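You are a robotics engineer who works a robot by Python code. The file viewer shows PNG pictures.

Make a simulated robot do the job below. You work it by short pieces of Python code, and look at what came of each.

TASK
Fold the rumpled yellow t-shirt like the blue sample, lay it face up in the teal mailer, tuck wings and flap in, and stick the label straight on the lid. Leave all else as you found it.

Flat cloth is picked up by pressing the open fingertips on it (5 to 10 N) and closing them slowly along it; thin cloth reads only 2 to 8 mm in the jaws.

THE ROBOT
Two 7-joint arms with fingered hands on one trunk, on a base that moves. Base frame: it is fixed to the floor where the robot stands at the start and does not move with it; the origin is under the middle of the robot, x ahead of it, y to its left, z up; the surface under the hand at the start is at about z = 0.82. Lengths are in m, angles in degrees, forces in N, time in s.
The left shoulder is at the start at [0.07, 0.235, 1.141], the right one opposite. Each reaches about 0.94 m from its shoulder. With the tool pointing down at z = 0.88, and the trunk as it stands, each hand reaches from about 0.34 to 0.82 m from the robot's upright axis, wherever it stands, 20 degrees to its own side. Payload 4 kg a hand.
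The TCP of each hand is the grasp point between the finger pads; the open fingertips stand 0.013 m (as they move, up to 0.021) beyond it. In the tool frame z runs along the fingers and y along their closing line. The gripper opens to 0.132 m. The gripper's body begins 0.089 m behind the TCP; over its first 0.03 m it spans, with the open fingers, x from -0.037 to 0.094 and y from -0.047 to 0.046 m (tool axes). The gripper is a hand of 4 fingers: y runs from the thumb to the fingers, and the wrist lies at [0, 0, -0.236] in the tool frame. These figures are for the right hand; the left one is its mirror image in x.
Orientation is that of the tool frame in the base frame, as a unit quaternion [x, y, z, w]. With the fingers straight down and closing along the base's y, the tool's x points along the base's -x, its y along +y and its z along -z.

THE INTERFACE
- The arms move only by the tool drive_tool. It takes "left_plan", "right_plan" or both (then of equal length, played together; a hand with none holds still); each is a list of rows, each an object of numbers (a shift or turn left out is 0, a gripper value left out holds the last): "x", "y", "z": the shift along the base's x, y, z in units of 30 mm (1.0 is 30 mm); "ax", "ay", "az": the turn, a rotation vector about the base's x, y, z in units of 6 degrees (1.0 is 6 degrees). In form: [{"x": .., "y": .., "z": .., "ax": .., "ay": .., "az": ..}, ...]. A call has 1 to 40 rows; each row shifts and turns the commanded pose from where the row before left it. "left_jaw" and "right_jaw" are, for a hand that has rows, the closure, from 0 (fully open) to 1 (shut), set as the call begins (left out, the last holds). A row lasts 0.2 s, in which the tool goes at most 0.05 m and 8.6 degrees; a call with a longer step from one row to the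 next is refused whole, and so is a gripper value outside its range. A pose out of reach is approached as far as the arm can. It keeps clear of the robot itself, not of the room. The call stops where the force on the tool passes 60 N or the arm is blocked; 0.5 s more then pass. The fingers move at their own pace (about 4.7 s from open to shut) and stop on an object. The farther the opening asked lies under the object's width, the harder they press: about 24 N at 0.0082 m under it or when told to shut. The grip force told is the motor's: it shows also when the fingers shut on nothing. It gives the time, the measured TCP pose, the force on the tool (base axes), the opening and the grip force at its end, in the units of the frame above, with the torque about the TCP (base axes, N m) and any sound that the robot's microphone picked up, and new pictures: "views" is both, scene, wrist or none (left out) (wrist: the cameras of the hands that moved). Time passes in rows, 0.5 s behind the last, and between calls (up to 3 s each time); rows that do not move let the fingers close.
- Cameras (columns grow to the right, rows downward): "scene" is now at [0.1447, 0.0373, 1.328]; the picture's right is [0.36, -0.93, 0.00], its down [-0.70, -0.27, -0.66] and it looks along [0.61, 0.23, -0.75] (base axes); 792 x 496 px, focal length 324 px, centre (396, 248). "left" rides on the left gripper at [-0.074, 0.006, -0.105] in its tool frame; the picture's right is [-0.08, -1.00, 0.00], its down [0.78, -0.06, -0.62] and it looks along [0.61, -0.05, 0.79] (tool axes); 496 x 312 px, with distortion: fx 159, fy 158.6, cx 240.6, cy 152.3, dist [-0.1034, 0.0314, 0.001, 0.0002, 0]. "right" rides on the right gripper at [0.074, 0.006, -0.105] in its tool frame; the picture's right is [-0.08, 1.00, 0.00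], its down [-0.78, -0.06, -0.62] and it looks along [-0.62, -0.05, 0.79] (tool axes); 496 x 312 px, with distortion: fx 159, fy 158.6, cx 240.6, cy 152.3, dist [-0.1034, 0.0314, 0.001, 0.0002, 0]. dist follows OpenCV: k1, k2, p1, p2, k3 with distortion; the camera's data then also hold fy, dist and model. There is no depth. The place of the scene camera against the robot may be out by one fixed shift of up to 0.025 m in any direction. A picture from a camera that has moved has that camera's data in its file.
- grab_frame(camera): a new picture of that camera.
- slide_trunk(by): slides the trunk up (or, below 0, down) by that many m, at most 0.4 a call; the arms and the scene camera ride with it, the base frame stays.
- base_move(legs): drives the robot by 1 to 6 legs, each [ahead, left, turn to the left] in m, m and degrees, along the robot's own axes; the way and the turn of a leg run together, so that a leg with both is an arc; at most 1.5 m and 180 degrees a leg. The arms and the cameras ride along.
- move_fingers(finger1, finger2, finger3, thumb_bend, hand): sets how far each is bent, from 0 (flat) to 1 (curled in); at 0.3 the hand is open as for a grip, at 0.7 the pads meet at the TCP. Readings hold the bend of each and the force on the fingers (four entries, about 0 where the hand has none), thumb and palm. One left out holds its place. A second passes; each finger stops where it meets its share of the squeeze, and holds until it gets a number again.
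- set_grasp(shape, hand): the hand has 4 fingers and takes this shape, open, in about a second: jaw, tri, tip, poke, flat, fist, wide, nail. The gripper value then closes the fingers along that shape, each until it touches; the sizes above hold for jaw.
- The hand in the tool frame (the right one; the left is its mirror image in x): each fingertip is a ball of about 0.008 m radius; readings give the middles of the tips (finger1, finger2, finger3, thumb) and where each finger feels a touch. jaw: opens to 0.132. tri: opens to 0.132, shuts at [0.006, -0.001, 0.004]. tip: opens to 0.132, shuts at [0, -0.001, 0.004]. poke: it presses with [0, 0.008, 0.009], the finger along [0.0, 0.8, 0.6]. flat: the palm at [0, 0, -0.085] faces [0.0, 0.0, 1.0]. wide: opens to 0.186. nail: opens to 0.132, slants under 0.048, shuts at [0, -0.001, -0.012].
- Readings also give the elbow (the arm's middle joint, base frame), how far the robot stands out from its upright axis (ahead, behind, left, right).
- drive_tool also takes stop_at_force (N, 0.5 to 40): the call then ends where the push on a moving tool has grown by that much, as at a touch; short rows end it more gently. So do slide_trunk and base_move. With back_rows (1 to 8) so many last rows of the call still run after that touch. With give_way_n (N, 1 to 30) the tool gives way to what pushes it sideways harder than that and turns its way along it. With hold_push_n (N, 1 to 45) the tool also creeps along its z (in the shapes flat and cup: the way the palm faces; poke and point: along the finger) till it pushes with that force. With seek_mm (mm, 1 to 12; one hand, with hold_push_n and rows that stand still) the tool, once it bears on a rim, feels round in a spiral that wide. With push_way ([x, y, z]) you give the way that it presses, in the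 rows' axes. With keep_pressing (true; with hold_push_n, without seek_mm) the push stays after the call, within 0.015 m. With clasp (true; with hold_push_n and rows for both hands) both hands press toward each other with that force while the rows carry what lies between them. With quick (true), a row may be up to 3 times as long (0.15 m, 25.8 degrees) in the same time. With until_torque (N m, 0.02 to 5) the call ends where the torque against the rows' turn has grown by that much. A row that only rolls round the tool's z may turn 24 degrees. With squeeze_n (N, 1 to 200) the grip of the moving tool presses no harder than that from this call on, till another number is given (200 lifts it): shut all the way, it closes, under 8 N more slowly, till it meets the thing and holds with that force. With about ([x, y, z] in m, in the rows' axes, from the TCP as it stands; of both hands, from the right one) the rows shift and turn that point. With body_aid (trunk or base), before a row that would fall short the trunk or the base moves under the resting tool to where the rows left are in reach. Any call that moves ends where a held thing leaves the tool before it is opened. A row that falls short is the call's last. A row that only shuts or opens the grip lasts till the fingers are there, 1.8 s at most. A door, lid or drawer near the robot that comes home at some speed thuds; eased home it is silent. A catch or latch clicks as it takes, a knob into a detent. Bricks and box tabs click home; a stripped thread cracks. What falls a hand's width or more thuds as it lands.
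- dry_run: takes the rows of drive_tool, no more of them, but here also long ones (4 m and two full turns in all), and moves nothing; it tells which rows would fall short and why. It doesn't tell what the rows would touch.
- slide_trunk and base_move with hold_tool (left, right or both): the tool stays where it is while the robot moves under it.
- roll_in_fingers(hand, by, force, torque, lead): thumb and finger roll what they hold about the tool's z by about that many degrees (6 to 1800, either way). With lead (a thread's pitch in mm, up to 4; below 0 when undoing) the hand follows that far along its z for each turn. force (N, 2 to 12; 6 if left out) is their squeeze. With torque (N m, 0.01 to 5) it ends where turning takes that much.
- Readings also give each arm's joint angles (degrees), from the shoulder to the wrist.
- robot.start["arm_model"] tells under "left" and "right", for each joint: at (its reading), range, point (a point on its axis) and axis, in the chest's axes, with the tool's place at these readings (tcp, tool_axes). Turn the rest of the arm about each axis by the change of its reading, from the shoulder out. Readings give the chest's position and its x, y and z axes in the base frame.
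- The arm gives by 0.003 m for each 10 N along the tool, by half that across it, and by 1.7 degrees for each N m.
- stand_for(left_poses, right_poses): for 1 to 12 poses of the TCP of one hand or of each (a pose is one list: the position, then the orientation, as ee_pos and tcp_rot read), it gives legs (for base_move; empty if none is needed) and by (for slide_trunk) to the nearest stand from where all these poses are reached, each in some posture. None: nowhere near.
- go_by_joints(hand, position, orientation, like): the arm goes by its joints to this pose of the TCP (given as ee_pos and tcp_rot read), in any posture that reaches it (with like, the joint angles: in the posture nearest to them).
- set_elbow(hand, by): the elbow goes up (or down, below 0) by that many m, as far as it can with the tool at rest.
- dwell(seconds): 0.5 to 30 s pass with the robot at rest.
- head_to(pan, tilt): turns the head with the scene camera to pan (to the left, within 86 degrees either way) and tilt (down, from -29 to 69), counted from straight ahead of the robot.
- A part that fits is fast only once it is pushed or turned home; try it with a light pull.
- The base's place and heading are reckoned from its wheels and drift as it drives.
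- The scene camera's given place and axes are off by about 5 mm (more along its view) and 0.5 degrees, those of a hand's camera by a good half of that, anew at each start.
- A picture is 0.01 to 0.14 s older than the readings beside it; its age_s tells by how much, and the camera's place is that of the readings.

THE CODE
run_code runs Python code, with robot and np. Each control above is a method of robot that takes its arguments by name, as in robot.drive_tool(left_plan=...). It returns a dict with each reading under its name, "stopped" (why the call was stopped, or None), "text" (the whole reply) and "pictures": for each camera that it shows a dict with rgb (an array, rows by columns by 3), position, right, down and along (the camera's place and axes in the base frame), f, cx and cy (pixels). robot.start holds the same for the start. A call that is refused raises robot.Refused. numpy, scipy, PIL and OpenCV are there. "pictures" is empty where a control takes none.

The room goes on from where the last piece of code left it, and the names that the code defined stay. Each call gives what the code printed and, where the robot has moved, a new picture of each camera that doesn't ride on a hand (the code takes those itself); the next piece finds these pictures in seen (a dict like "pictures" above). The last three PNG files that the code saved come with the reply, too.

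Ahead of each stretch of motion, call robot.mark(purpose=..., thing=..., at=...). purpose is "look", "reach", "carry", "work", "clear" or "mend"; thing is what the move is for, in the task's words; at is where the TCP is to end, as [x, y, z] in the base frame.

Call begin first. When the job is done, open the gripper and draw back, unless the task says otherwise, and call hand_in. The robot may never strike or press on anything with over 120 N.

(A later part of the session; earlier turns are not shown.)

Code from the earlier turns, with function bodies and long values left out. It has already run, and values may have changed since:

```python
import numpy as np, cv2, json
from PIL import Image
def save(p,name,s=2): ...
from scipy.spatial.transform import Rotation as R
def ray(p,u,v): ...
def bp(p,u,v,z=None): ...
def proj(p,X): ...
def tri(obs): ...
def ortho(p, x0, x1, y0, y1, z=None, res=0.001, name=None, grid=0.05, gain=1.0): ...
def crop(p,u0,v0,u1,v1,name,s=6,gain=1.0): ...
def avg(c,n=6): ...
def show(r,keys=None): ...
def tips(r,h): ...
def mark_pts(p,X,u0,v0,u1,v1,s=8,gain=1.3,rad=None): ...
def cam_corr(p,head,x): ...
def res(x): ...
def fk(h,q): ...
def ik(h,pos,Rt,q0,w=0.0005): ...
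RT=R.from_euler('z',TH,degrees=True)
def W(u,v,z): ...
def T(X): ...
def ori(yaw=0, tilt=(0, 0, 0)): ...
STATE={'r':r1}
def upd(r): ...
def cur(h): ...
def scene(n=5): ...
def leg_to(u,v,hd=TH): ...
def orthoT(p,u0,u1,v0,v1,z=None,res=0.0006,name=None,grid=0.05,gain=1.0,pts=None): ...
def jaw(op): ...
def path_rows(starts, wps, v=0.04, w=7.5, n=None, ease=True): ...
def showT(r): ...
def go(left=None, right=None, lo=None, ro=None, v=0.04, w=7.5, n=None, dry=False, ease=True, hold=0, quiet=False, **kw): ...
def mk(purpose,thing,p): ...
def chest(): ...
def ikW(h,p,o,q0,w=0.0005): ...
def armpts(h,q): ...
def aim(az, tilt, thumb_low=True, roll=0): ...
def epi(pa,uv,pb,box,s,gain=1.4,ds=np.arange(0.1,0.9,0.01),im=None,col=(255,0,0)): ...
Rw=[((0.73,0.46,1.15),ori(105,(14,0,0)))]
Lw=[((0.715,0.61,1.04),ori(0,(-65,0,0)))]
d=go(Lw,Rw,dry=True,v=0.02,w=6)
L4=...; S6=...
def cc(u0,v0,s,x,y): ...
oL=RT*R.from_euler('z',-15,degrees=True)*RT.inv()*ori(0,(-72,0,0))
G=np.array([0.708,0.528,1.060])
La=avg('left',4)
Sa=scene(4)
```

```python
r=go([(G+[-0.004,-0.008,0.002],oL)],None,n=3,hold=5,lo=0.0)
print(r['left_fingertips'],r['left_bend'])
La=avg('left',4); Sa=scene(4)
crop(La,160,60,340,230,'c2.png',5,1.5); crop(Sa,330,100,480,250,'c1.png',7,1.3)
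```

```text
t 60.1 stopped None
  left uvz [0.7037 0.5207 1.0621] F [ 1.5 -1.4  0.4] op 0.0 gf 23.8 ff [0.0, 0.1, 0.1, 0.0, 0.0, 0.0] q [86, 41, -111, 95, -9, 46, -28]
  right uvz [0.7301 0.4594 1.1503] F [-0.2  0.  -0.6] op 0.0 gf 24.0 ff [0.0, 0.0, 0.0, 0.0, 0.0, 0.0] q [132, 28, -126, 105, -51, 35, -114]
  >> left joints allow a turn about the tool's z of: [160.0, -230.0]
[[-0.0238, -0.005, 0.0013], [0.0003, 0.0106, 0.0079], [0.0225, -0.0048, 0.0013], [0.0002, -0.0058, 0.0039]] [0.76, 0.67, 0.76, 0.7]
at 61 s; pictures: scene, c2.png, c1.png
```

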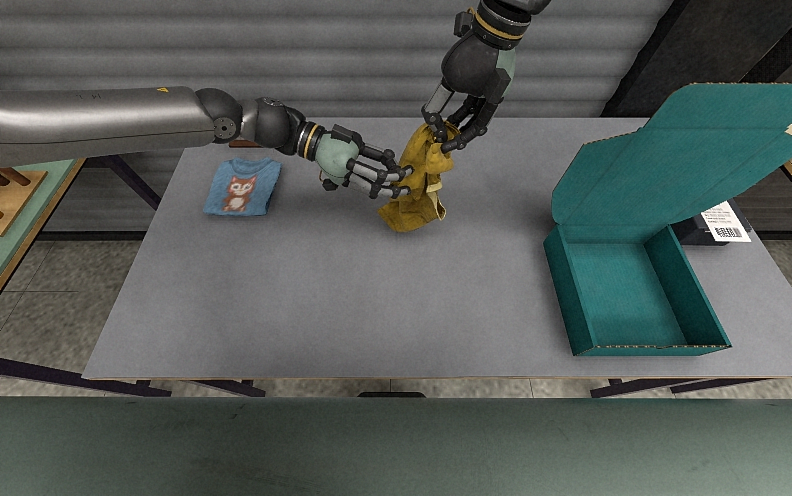

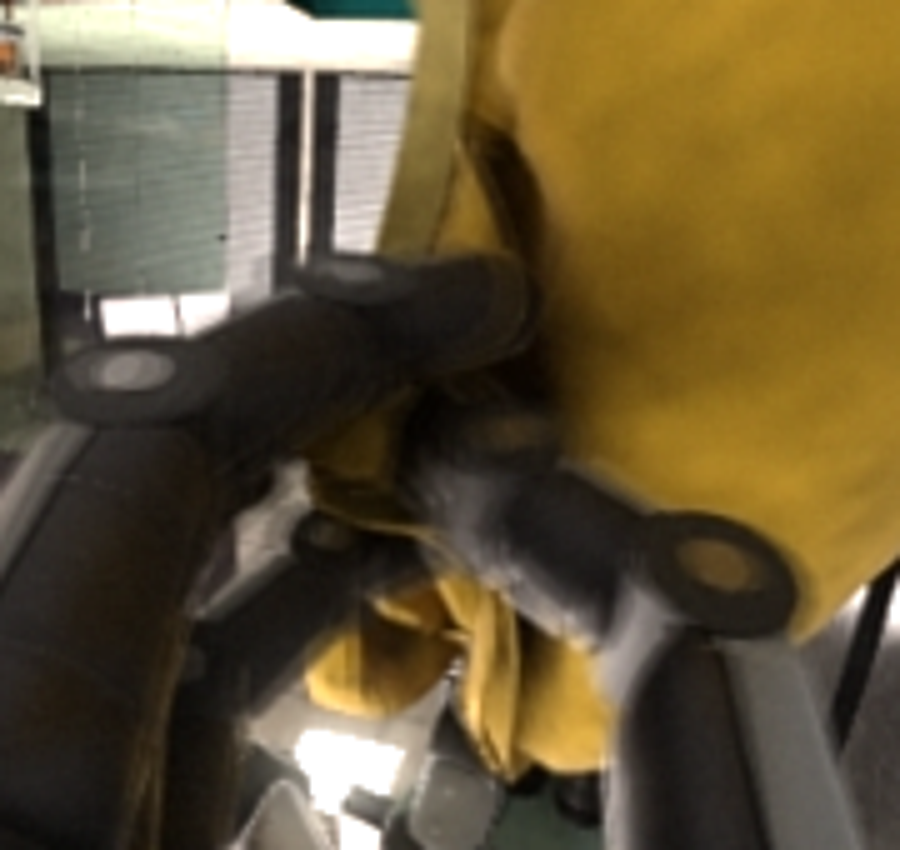

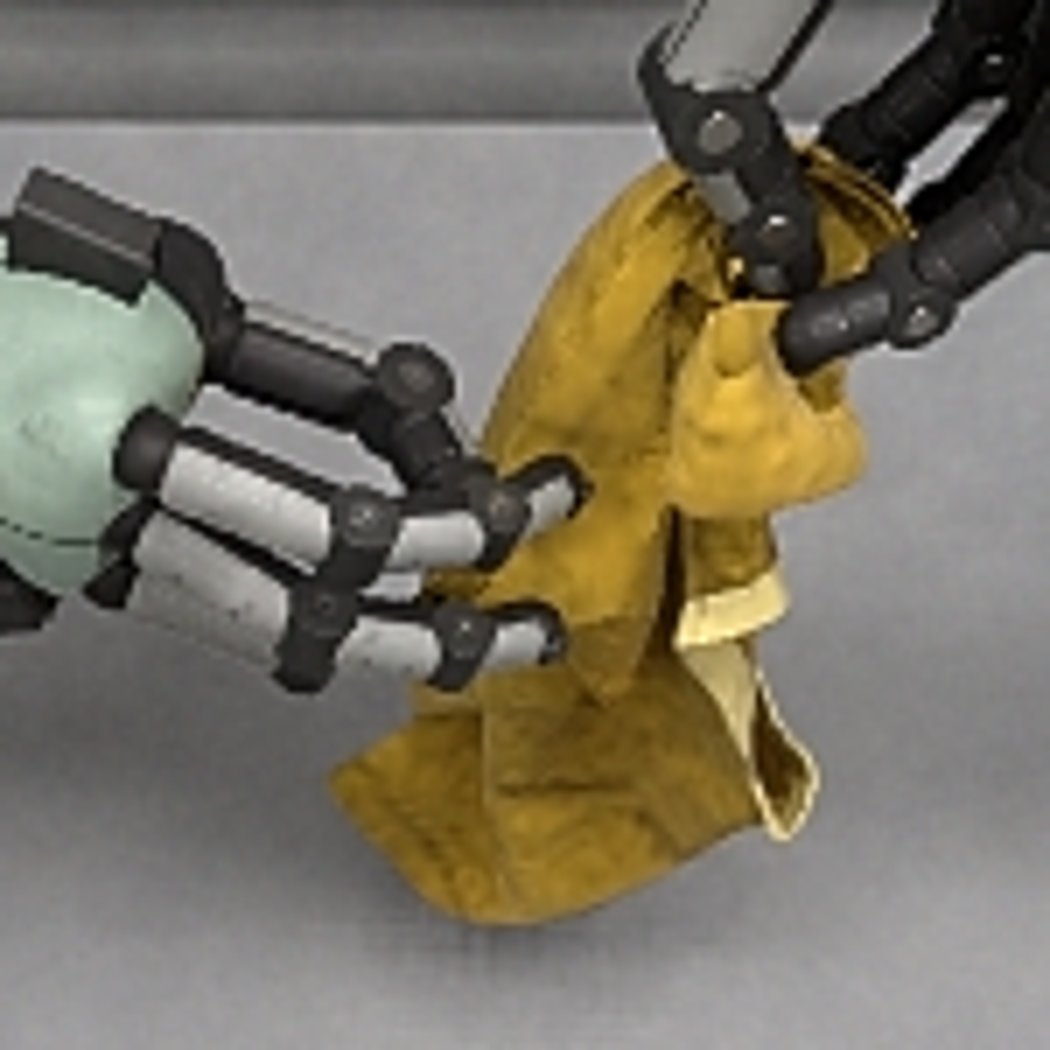

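```python
mk('mend','hem of the yellow t-shirt',(0.72,0.61,1.15))
r=go([((0.71,0.57,1.09),ori(0,(-55,0,0))),((0.72,0.61,1.15),ori(0,(-35,0,0)))],None,v=0.025)
Sa=scene(4)
r=upd(robot.move_fingers(finger3=0.45,hand='right')); showT(r); print(r['right_fingertips'],r['right_bend'])
Sb=scene(6); La=avg('left',4)
Image.fromarray(np.hstack([cv2.resize(np.clip(p['rgb'][80:250,310:490]*1.3,0,255).astype(np.uint8),None,fx=5,fy=5,interpolation=cv2.INTER_CUBIC) for p in (Sa,Sb)])).save('c1.png')
save(La,'left.png',3)
```

```text
t 63.2 stopped None
  left uvz [0.7202 0.6086 1.15  ] F [ 1.  -3.9 -0.4] op 0.0 gf 23.9 ff [0.1, 0.0, 0.0, 0.0, 0.0, 0.0] q [120, 44, -114, 110, -43, 30, -11]
  right uvz [0.7302 0.4599 1.1508] F [-0.   3.4 -0.1] op 0.0 gf 24.3 ff [0.1, 0.1, 0.0, 0.1, 0.0, 0.0] q [132, 28, -126, 105, -51, 35, -114]
  >> left joints allow a turn about the tool's z of: [170.0, -190.0]
t 65.1 stopped None
  left uvz [0.7206 0.61   1.1496] F [ 1.  -4.  -0.4] op 0.0 gf 23.5 ff [0.0, 0.0, 0.0, 0.0, 0.1, 0.1] q [120, 44, -115, 110, -44, 30, -12]
  right uvz [0.7301 0.4603 1.1504] F [-0.3  3.1 -0.3] op 0.0089 gf 0.2 ff [0.0, 0.0, 0.0, 0.0, 0.0, 0.1] q [132, 28, -126, 105, -51, 35, -114]
[[0.0235, 0.0005, 0.0036], [0.0005, 0.0166, 0.0064], [-0.0227, 0.0185, 0.0059], [0.0004, -0.005, 0.0011]] [0.73, 0.64, 0.63, 0.72]
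at 66 s; pictures: scene, c1.png, left.png
```

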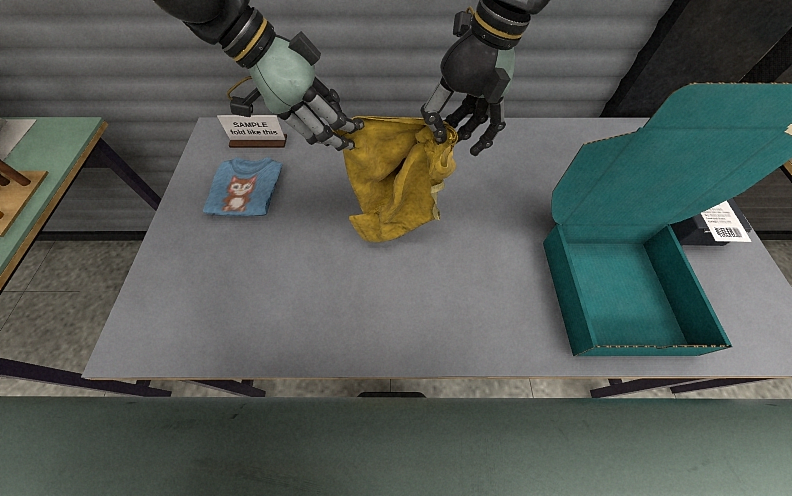

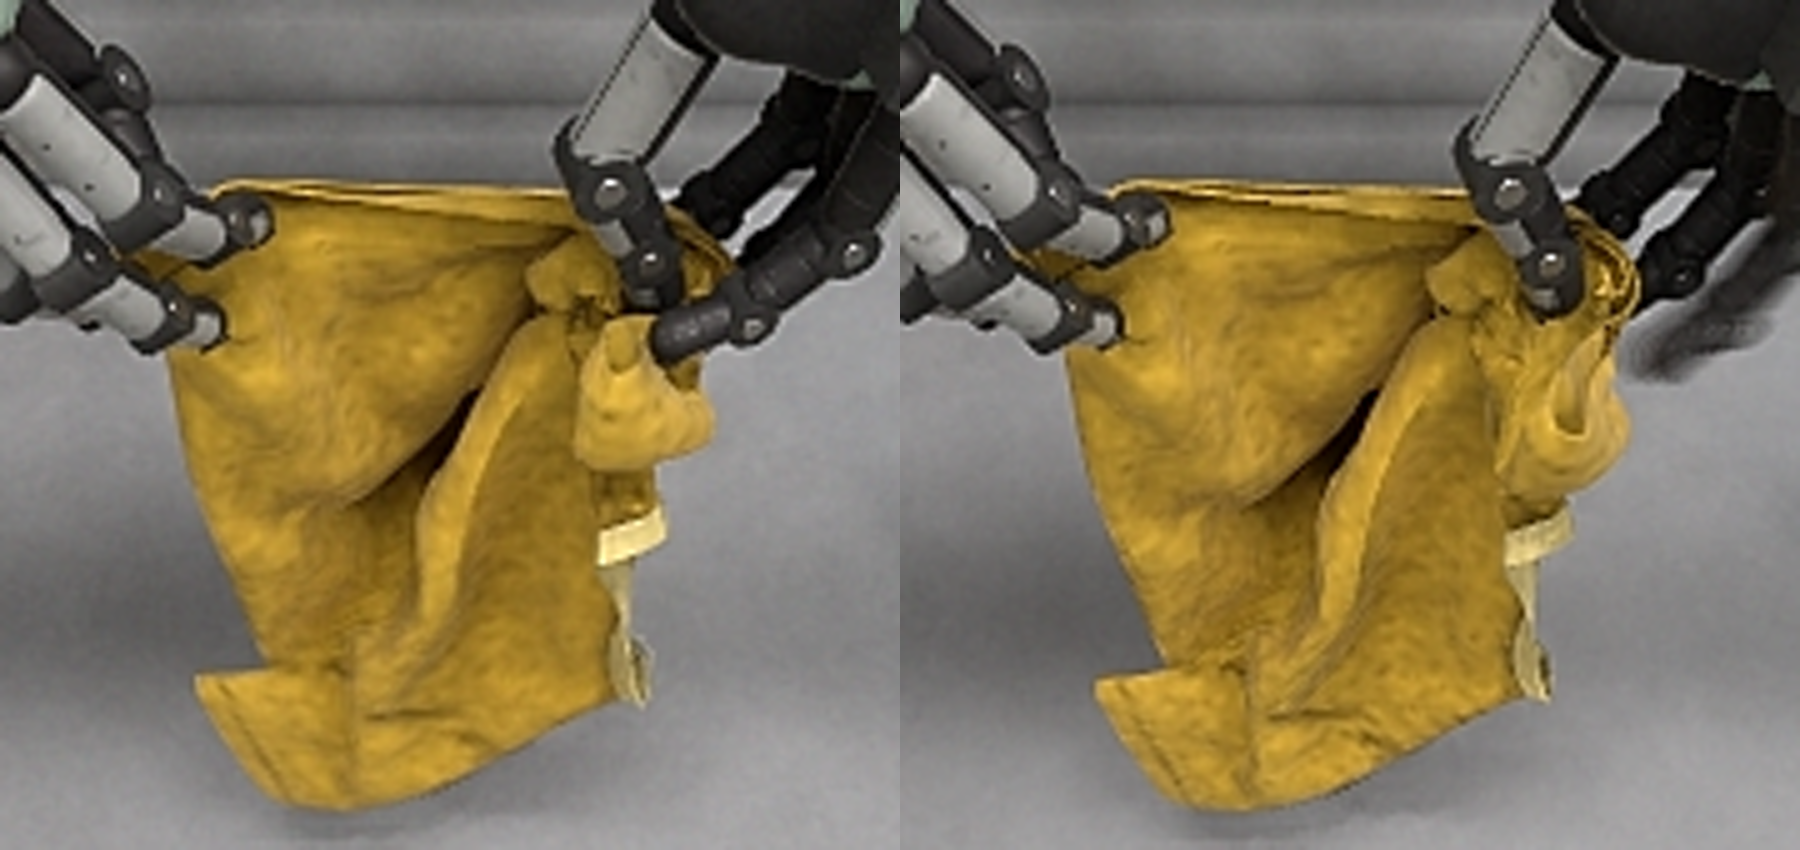

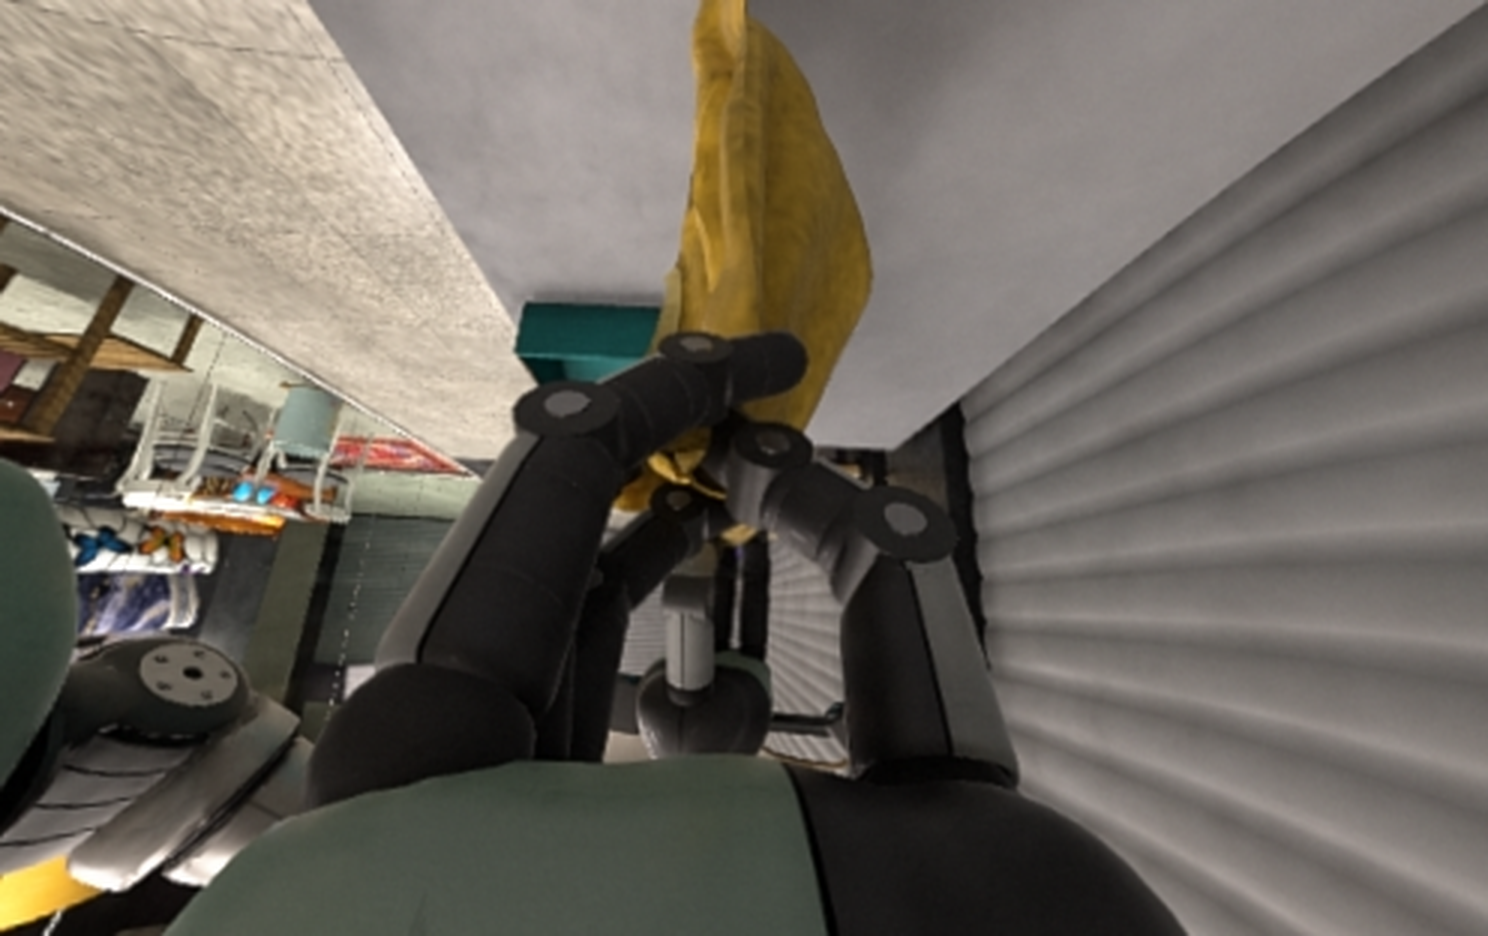

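```python
mk('mend','hem corner of the yellow t-shirt',(0.67,0.48,1.10))
r=upd(robot.drive_tool(right_plan=[{'x':0}]*4,right_jaw=jaw(0.05))); showT(r)
Rw=[((0.72,0.42,1.19),ori(85,(14,0,0))),((0.68,0.42,1.17),ori(35,(25,0,0))),((0.66,0.47,1.11),ori(0,(50,0,0)))]
Lw=[((0.71,0.63,1.17),ori(0,(-35,0,0))),((0.69,0.65,1.21),ori(0,(-40,0,0))),((0.67,0.66,1.24),ori(0,(-45,0,0)))]
d=go(Lw,Rw,dry=True,v=0.025)
Sa=scene(2); crop(Sa,300,80,500,280,'c2.png',4,1.3)
```

```text
t 67.9 stopped None
  left uvz [0.7201 0.61   1.1496] F [ 0.9 -0.8 -0.5] op 0.0 gf 24.1 ff [0.0, 0.0, 0.0, 0.0, 0.1, 0.0] q [120, 44, -115, 110, -44, 30, -11]
  right uvz [0.7299 0.4593 1.1504] F [-0.3 -0.1 -0.2] op 0.0502 gf 0.0 ff [0.0, 0.1, 0.1, 0.0, 0.0, 0.0] q [132, 28, -126, 105, -51, 35, -114]
  >> right joints allow a turn about the tool's z of: [290.0, -60.0]
18 rows: every row is in reach
left fingertips at the last pose, as now bent (base frame): [[0.601, 0.749, 1.225], [0.578, 0.723, 1.234], [0.605, 0.717, 1.257], [0.59, 0.731, 1.24]]
right fingertips at the last pose, as now bent (base frame): [[0.572, 0.527, 1.089], [0.57, 0.542, 1.106], [0.568, 0.557, 1.124], [0.638, 0.548, 1.107]]
at 68 s; pictures: scene, c2.png
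```

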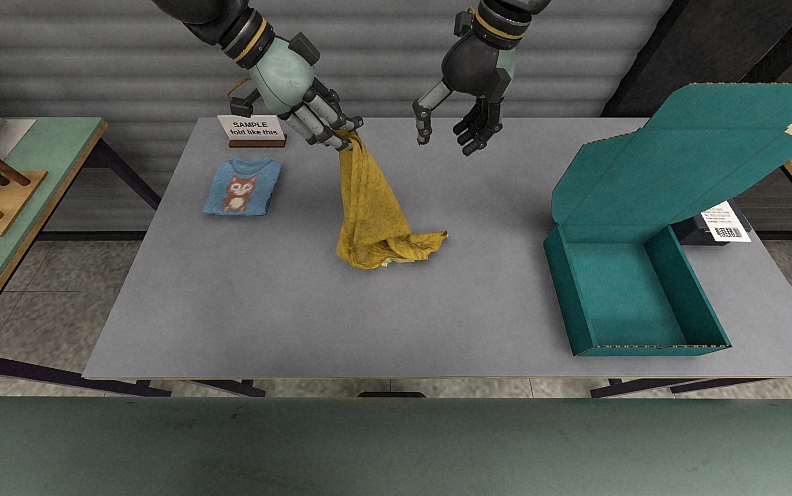

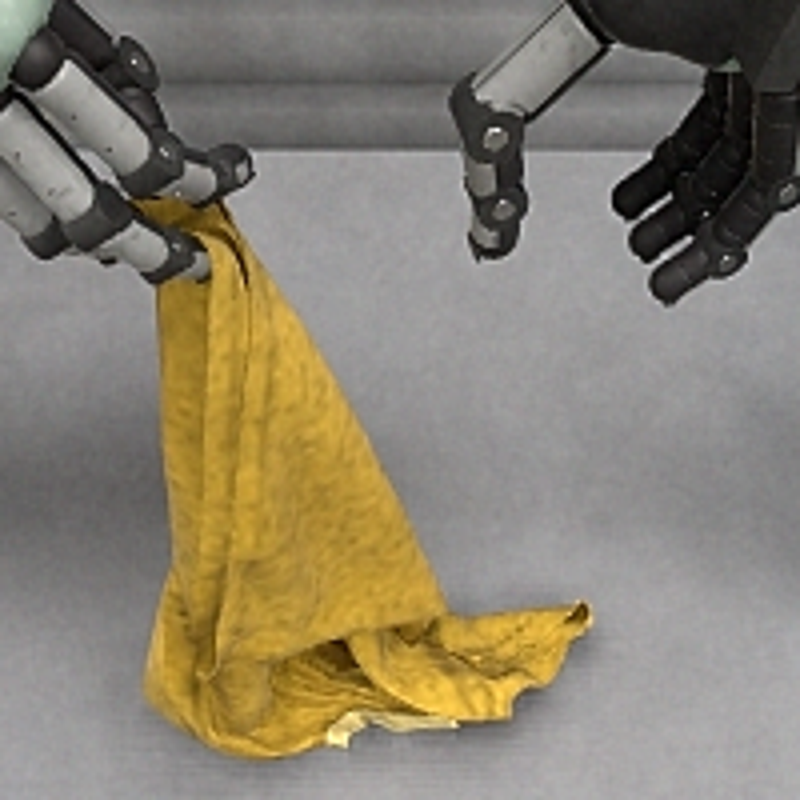

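```python
Rw=[((0.70,0.43,1.15),ori(70,(14,0,0))),((0.66,0.43,1.11),ori(30,(28,0,0))),((0.64,0.46,1.06),ori(0,(50,0,0)))]
Lw=[((0.72,0.615,1.18),ori(8,(-33,-4,0))),((0.72,0.62,1.21),ori(18,(-31,-10,0))),((0.72,0.62,1.235),ori(30,(-30,-17,0)))]
d=go(Lw,Rw,dry=True,v=0.025)
if 'short' not in d['text']:
    mk('reach','second hem corner of the yellow t-shirt',Rw[-1][0])
    go(Lw,Rw,v=0.025,hold=4,ro=0.04)
    R4=avg('right',8); L4=avg('left',6); S6=scene(8)
    save(R4,'right.png',3); save(L4,'left.png',2); crop(S6,280,50,500,290,'c1.png',5,1.3)
```

```text
19 rows: every row is in reach
left fingertips at the last pose, as now bent (base frame): [[0.644, 0.718, 1.223], [0.637, 0.683, 1.228], [0.666, 0.688, 1.249], [0.645, 0.695, 1.235]]
right fingertips at the last pose, as now bent (base frame): [[0.553, 0.514, 1.039], [0.551, 0.53, 1.056], [0.55, 0.545, 1.074], [0.619, 0.536, 1.057]]
t 76.2 stopped None
  left uvz [0.7199 0.6199 1.2355] F [ 1.  -0.4 -0.5] op 0.0 gf 23.9 ff [0.0, 0.0, 0.0, 0.1, 0.0, 0.1] q [130, 48, -107, 119, -52, 20, 23]
  right uvz [0.6403 0.461  1.0599] F [-0.2  0.  -0.2] op 0.04 gf 0.0 ff [0.1, 0.1, 0.0, 0.1, 0.0, 0.0] q [104, 63, -118, 124, -29, 21, -24]
  >> left joints allow a turn about the tool's z of: [200.0, -150.0]
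  >> right joints allow a turn about the tool's z of: [200.0, -150.0]
at 76 s; pictures: scene, right.png, left.png, c1.png
```

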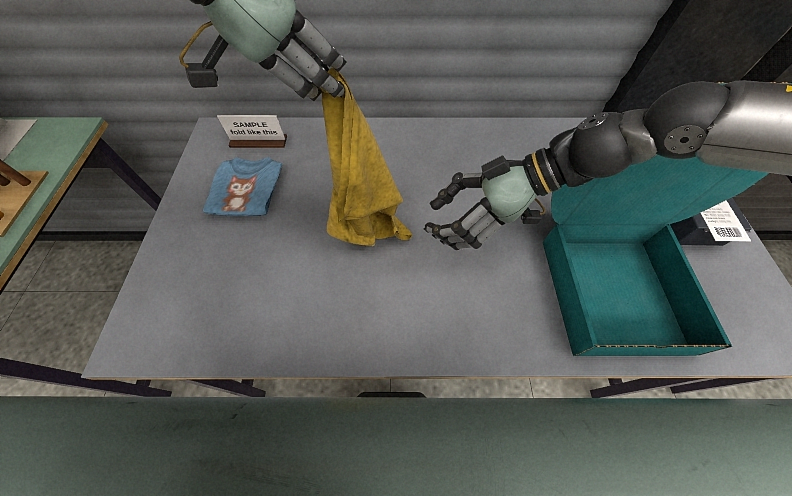

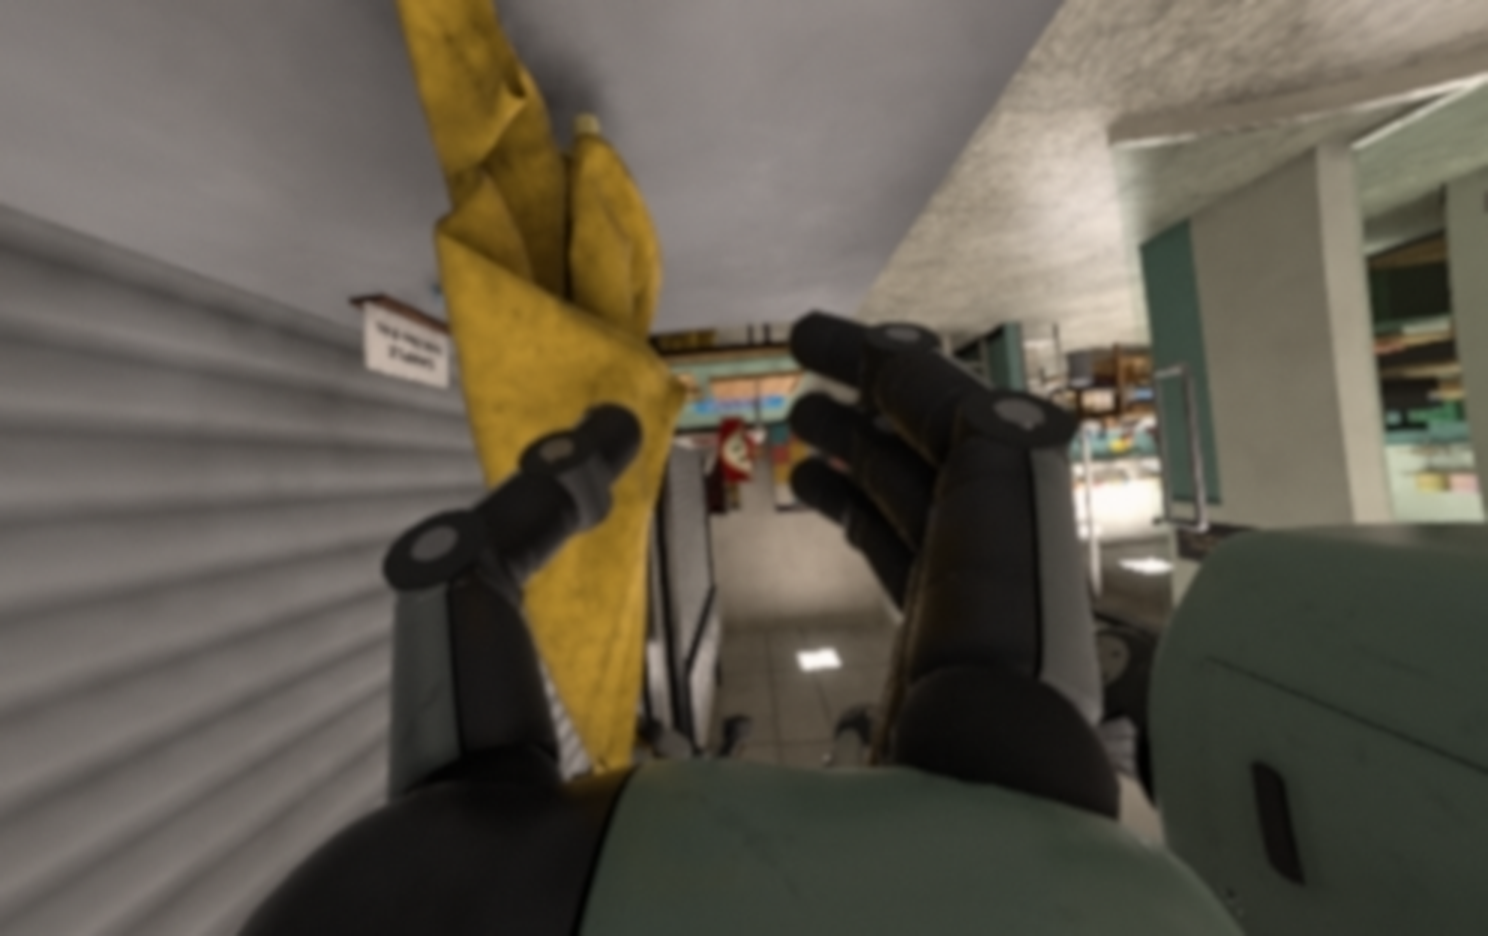

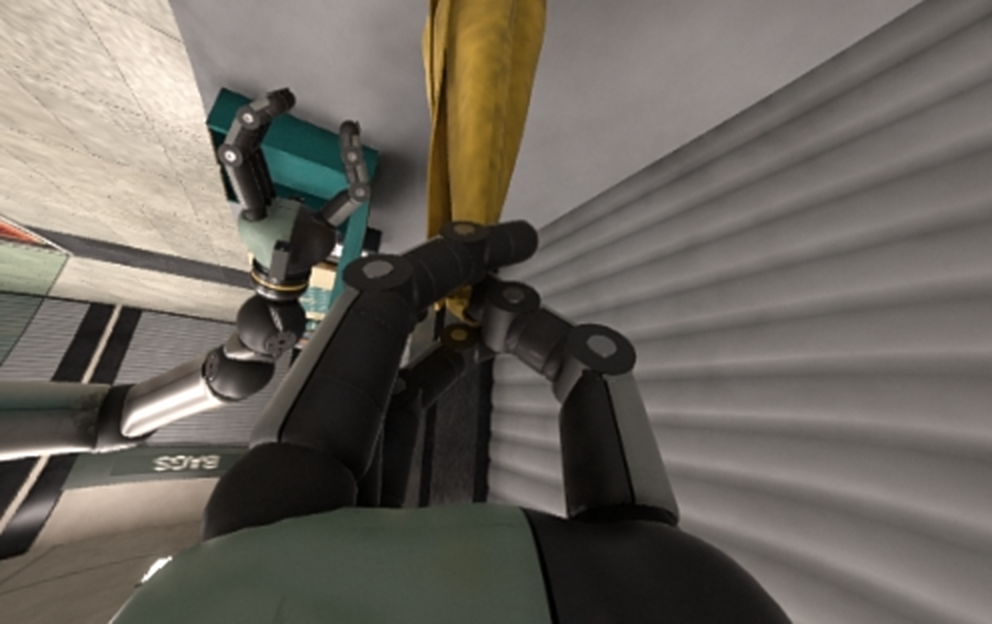

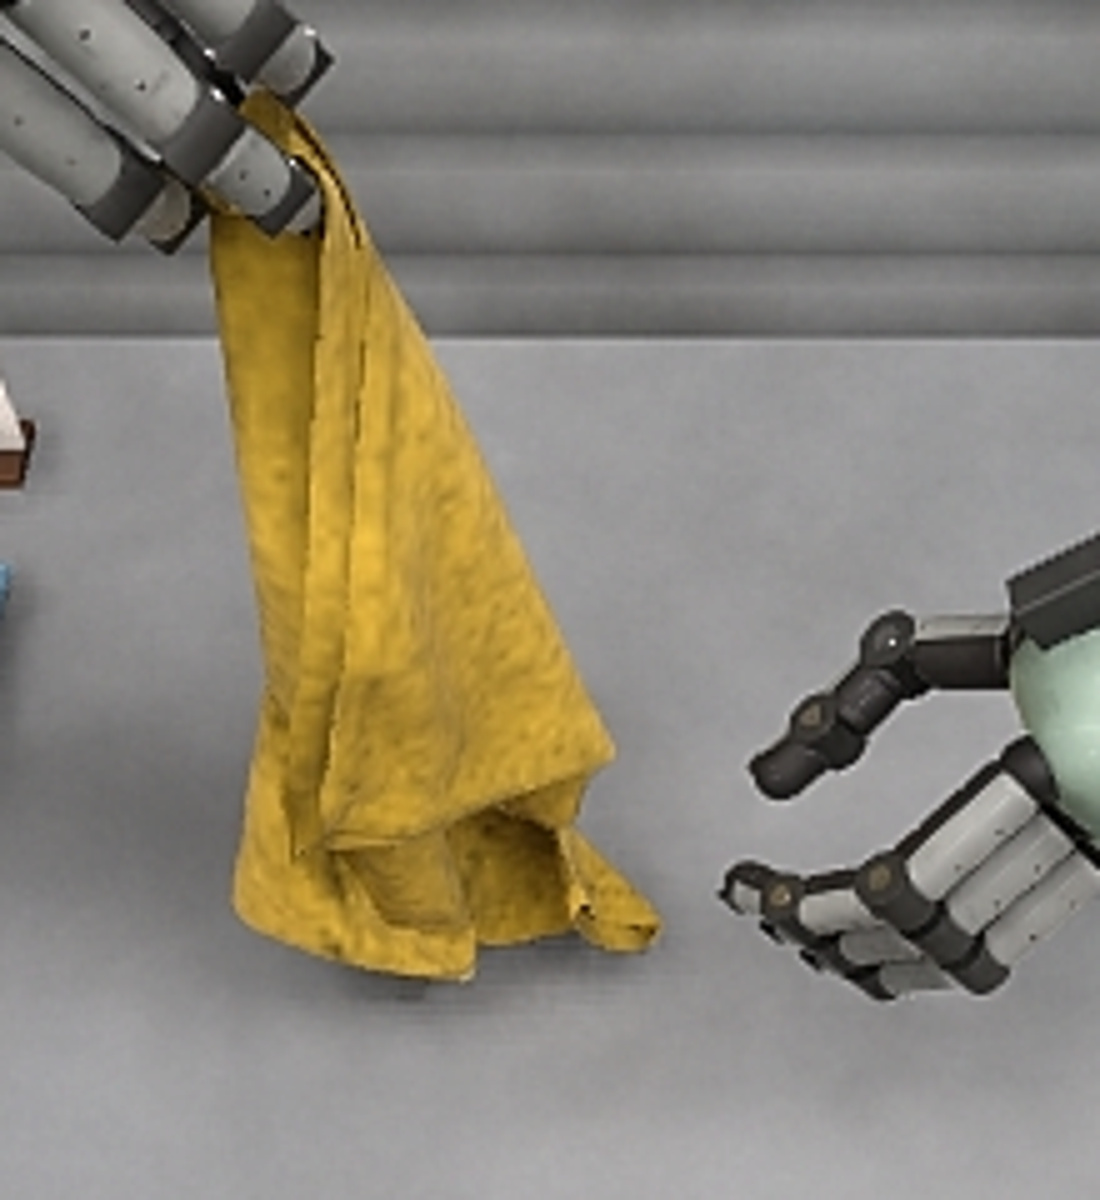

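```python
for n,a,b in [('F',(295,858),(685,385)),('seam',(612,755),(437,230))]:
    X,e=tri([(S6,*cc(280,50,5,*a)),(R4,*cc(0,0,3,*b))]); print(n,T(X),np.round(e,4))
crop(S6,320,170,420,255,'c1.png',11,1.4); crop(R4,135,30,245,170,'c2.png',8,1.6)
```

```text
F [0.6664 0.6366 1.0089] [0.0041 0.0041]
seam [0.7582 0.5197 0.9546] [0.0039 0.0039]
at 76 s; pictures: c1.png, c2.png
```

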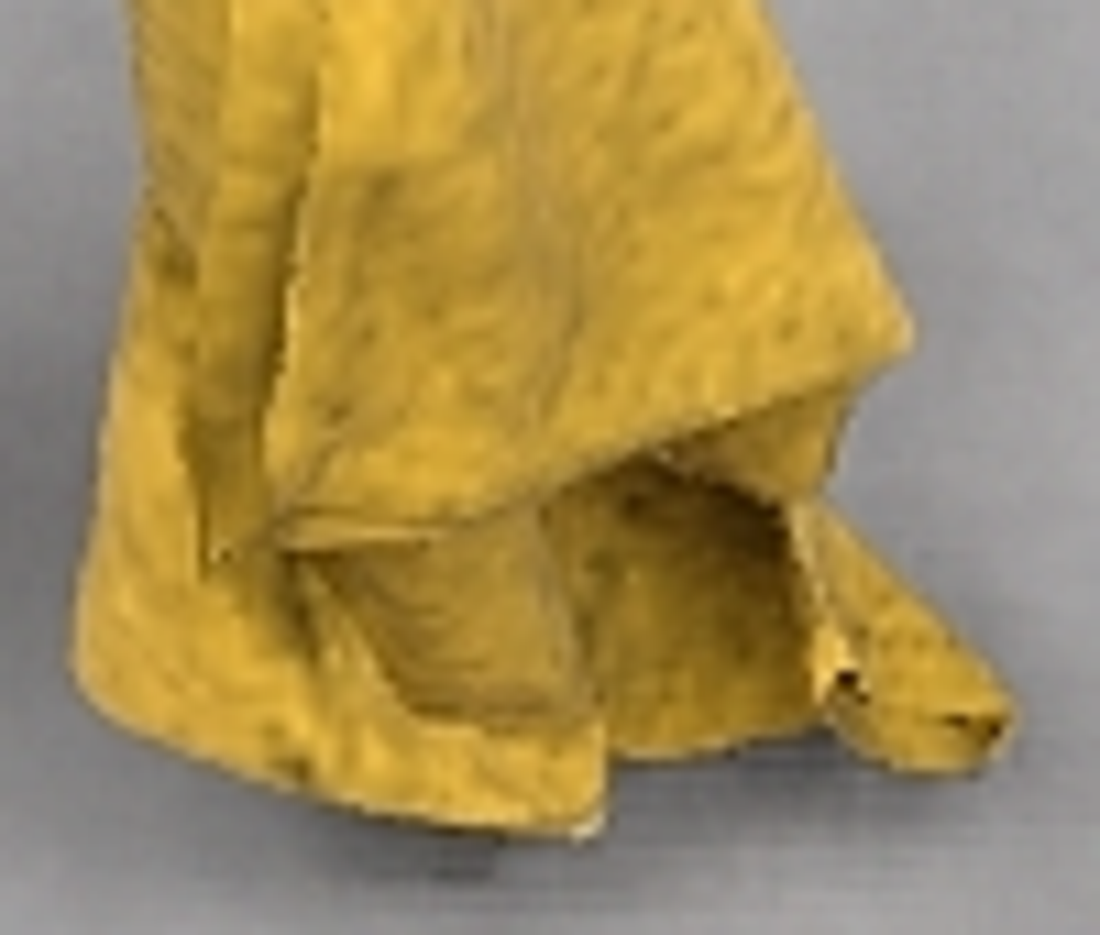

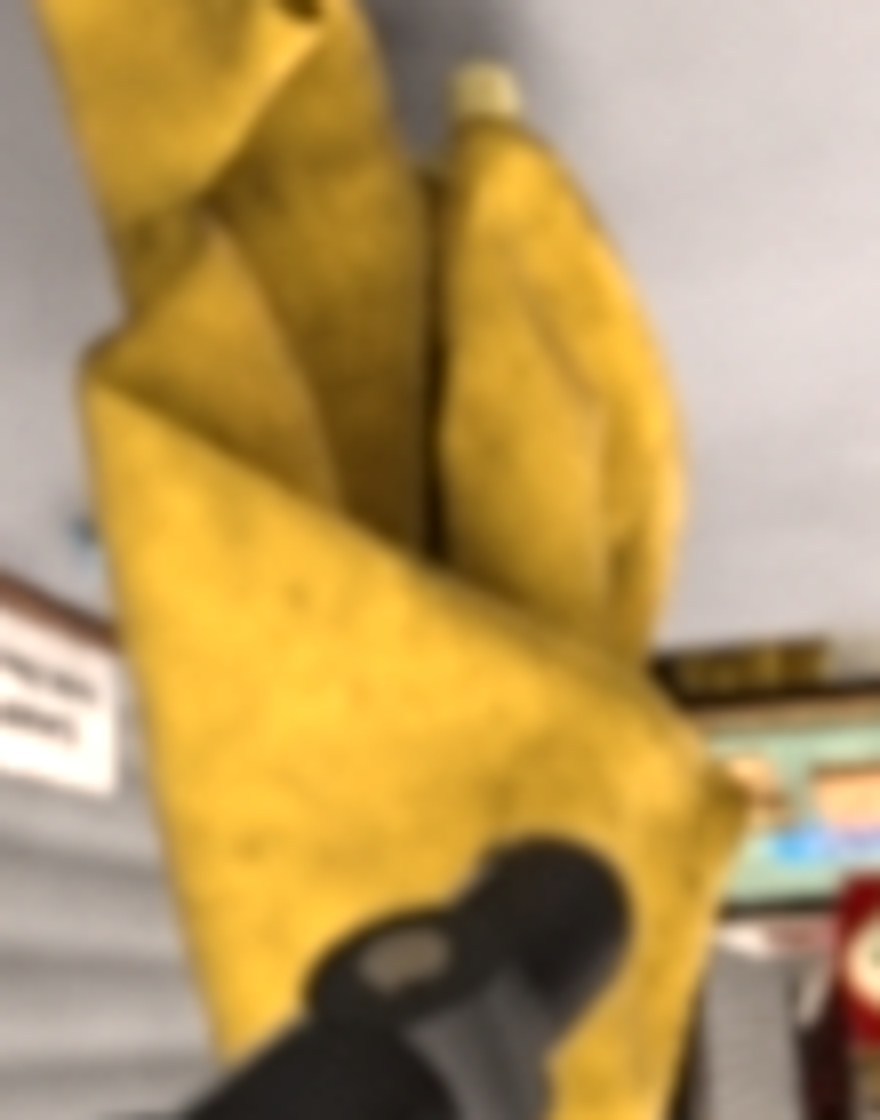

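```python
def aimr(az,tilt,yaw):
    a=np.radians(az); return ori(yaw,np.array([np.sin(a),-np.cos(a),0])*tilt)
Lw=[((0.75,0.615,1.26),aimr(-20,33,70)),((0.79,0.61,1.265),aimr(20,32,110))]
Rw=[((0.66,0.46,1.06),aimr(70,57,-20)),((0.69,0.48,1.06),aimr(42,65,-48))]
d=go(Lw,Rw,dry=True,v=0.025,w=6)
if 'short' not in d['text']:
    mk('reach','second hem corner of the yellow t-shirt',Rw[-1][0])
    go(Lw,Rw,v=0.025,w=6,hold=5)
    R4=avg('right',8); L4=avg('left',6); S6=scene(8)
    save(R4,'right.png',3); save(L4,'left.png',2); crop(S6,280,30,500,270,'c1.png',5,1.3)
```

```text
17 rows: every row is in reach
left fingertips at the last pose, as now bent (base frame): [[0.694, 0.695, 1.253], [0.728, 0.683, 1.257], [0.729, 0.713, 1.278], [0.718, 0.692, 1.264]]
right fingertips at the last pose, as now bent (base frame): [[0.608, 0.568, 1.037], [0.614, 0.576, 1.058], [0.621, 0.583, 1.079], [0.657, 0.536, 1.058]]
t 81.7 stopped None
  left uvz [0.79   0.6104 1.2645] F [-0.4  0.2 -0.3] op 0.0 gf 24.6 ff [0.0, 0.0, 0.0, 0.1, 0.0, 0.0] q [142, 8, -118, 99, -73, 17, 104]
  right uvz [0.6899 0.4791 1.0601] F [-0.3 -0.2 -0.2] op 0.04 gf 0.0 ff [0.0, 0.0, 0.0, 0.1, 0.0, 0.0] q [84, 64, -120, 140, 11, -36, -18]
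  >> left joints allow a turn about the tool's z of: [290.0, -70.0]
  >> right joints allow a turn about the tool's z of: [190.0, -150.0]
at 83 s; pictures: scene, right.png, left.png, c1.png
```

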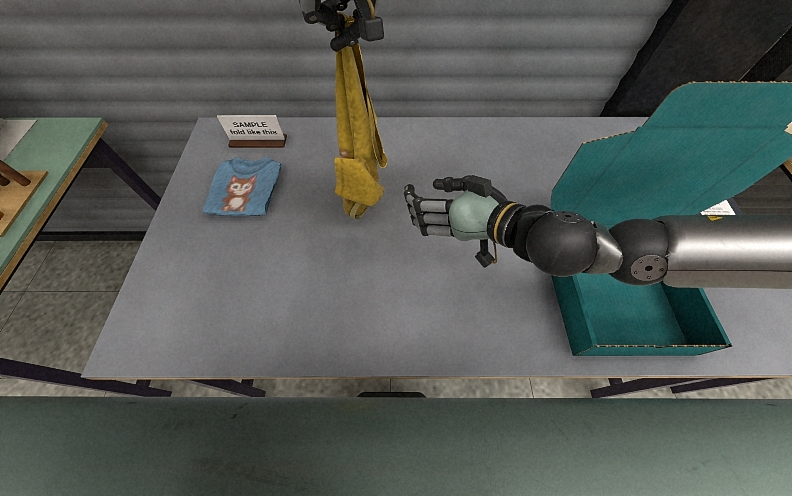

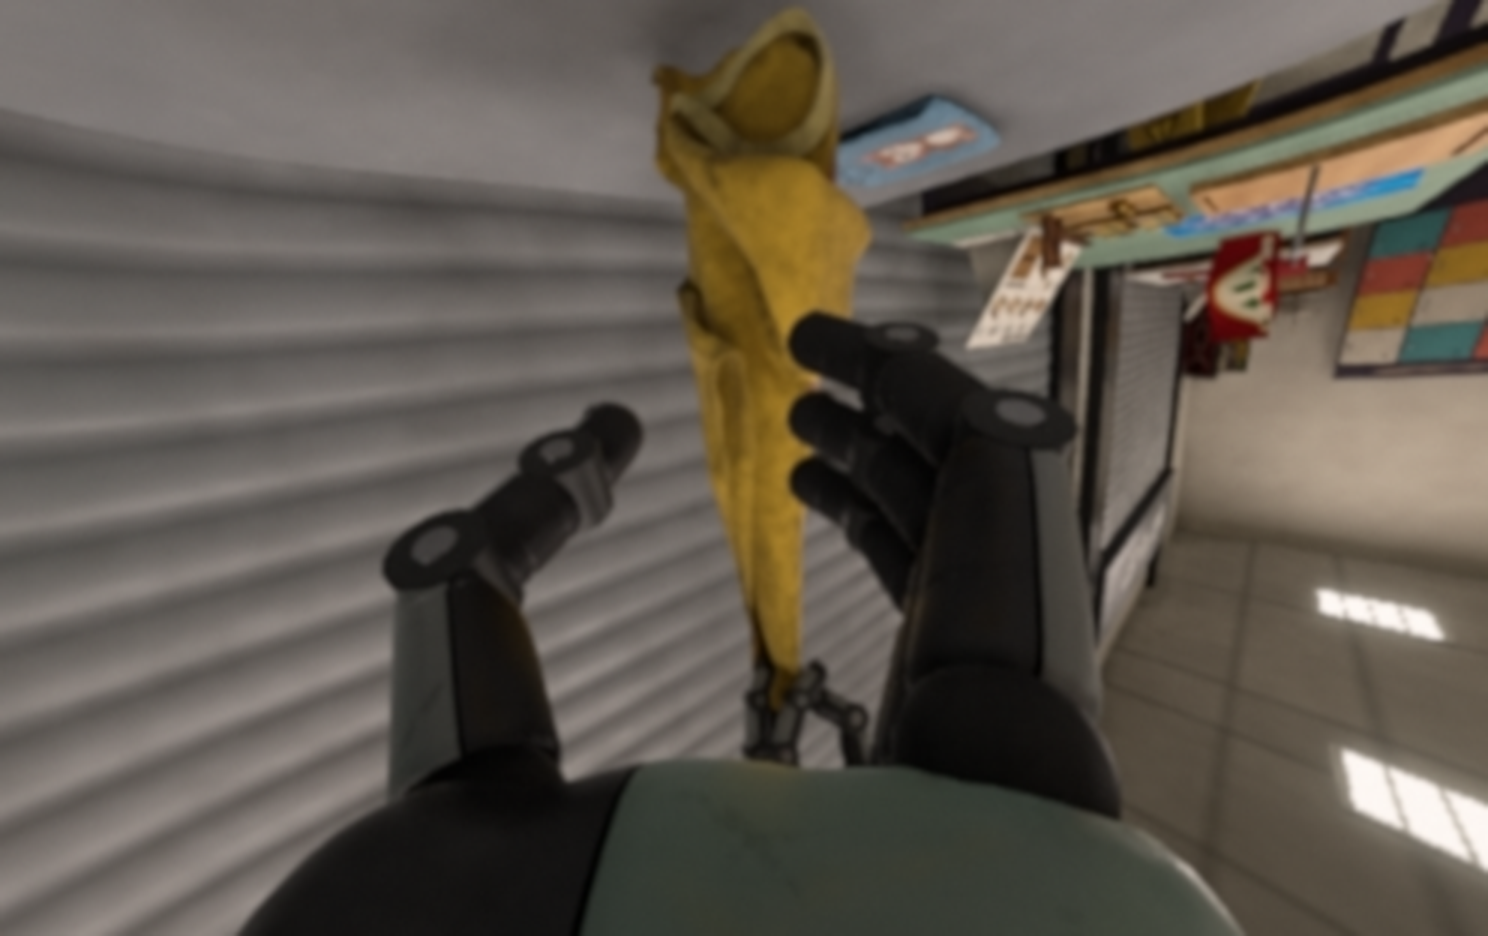

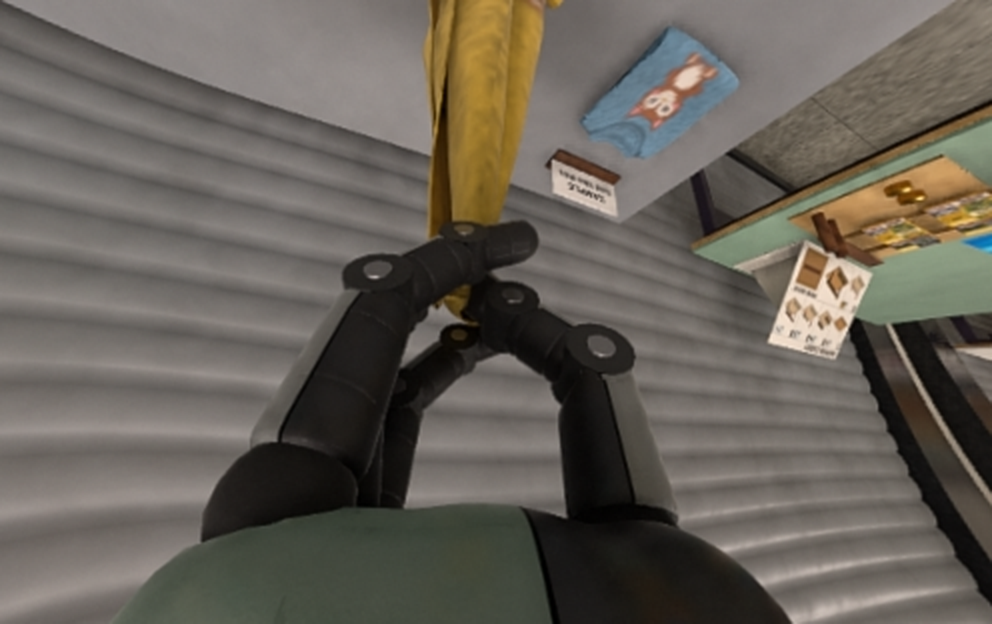

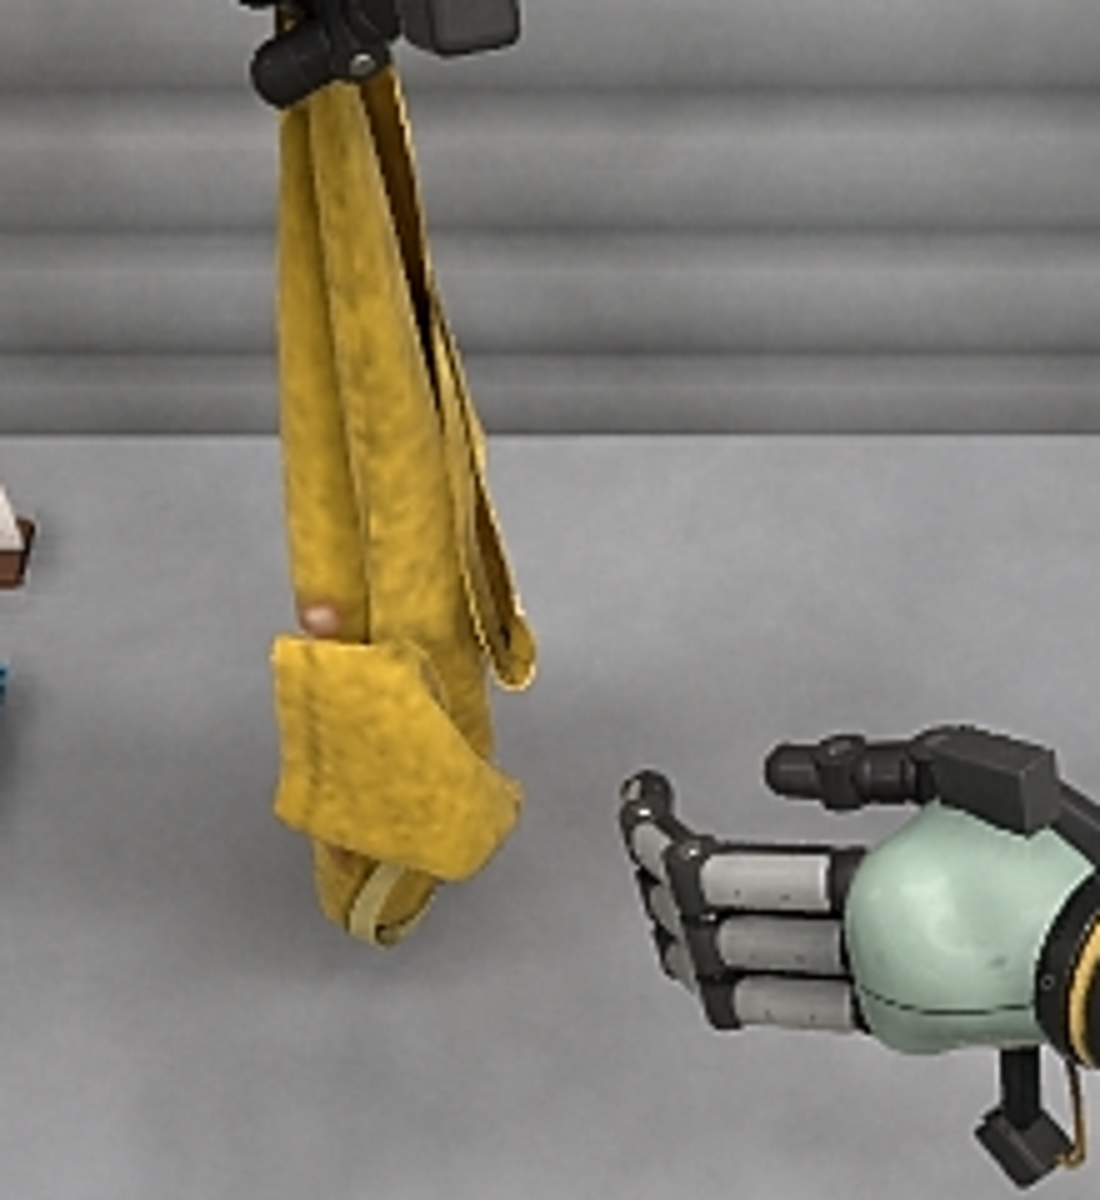

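```python
for n,a,b in [('F',(513,686),(728,350)),('seam',(482,450),(683,285))]:
    X,e=tri([(S6,*cc(280,30,5,*a)),(R4,*cc(0,0,3,*b))]); print(n,T(X),np.round(e,4))
im=epi(R4,cc(0,0,3,683,285),S6,(340,70,410,185),9,ds=np.arange(0.2,0.45,0.01)); im=epi(R4,cc(0,0,3,728,350),S6,(340,70,410,185),9,ds=np.arange(0.15,0.4,0.01),im=im,col=(0,0,255));Image.fromarray(im).save('c1.png')
crop(R4,205,70,295,210,'c2.png',8,1.7)
print(T(R4['position']+np.outer([0.25,0.3,0.35,0.4],ray(R4,*cc(0,0,3,683,285)))))
```

```text
F [0.7723 0.557  1.0364] [0.0035 0.0035]
seam [0.9031 0.5955 1.0059] [0.029 0.029]
[[0.7925 0.544  1.0044]
 [0.8327 0.573  0.9977]
 [0.8729 0.602  0.9909]
 [0.9131 0.631  0.9842]]
at 83 s; pictures: c1.png, c2.png
```

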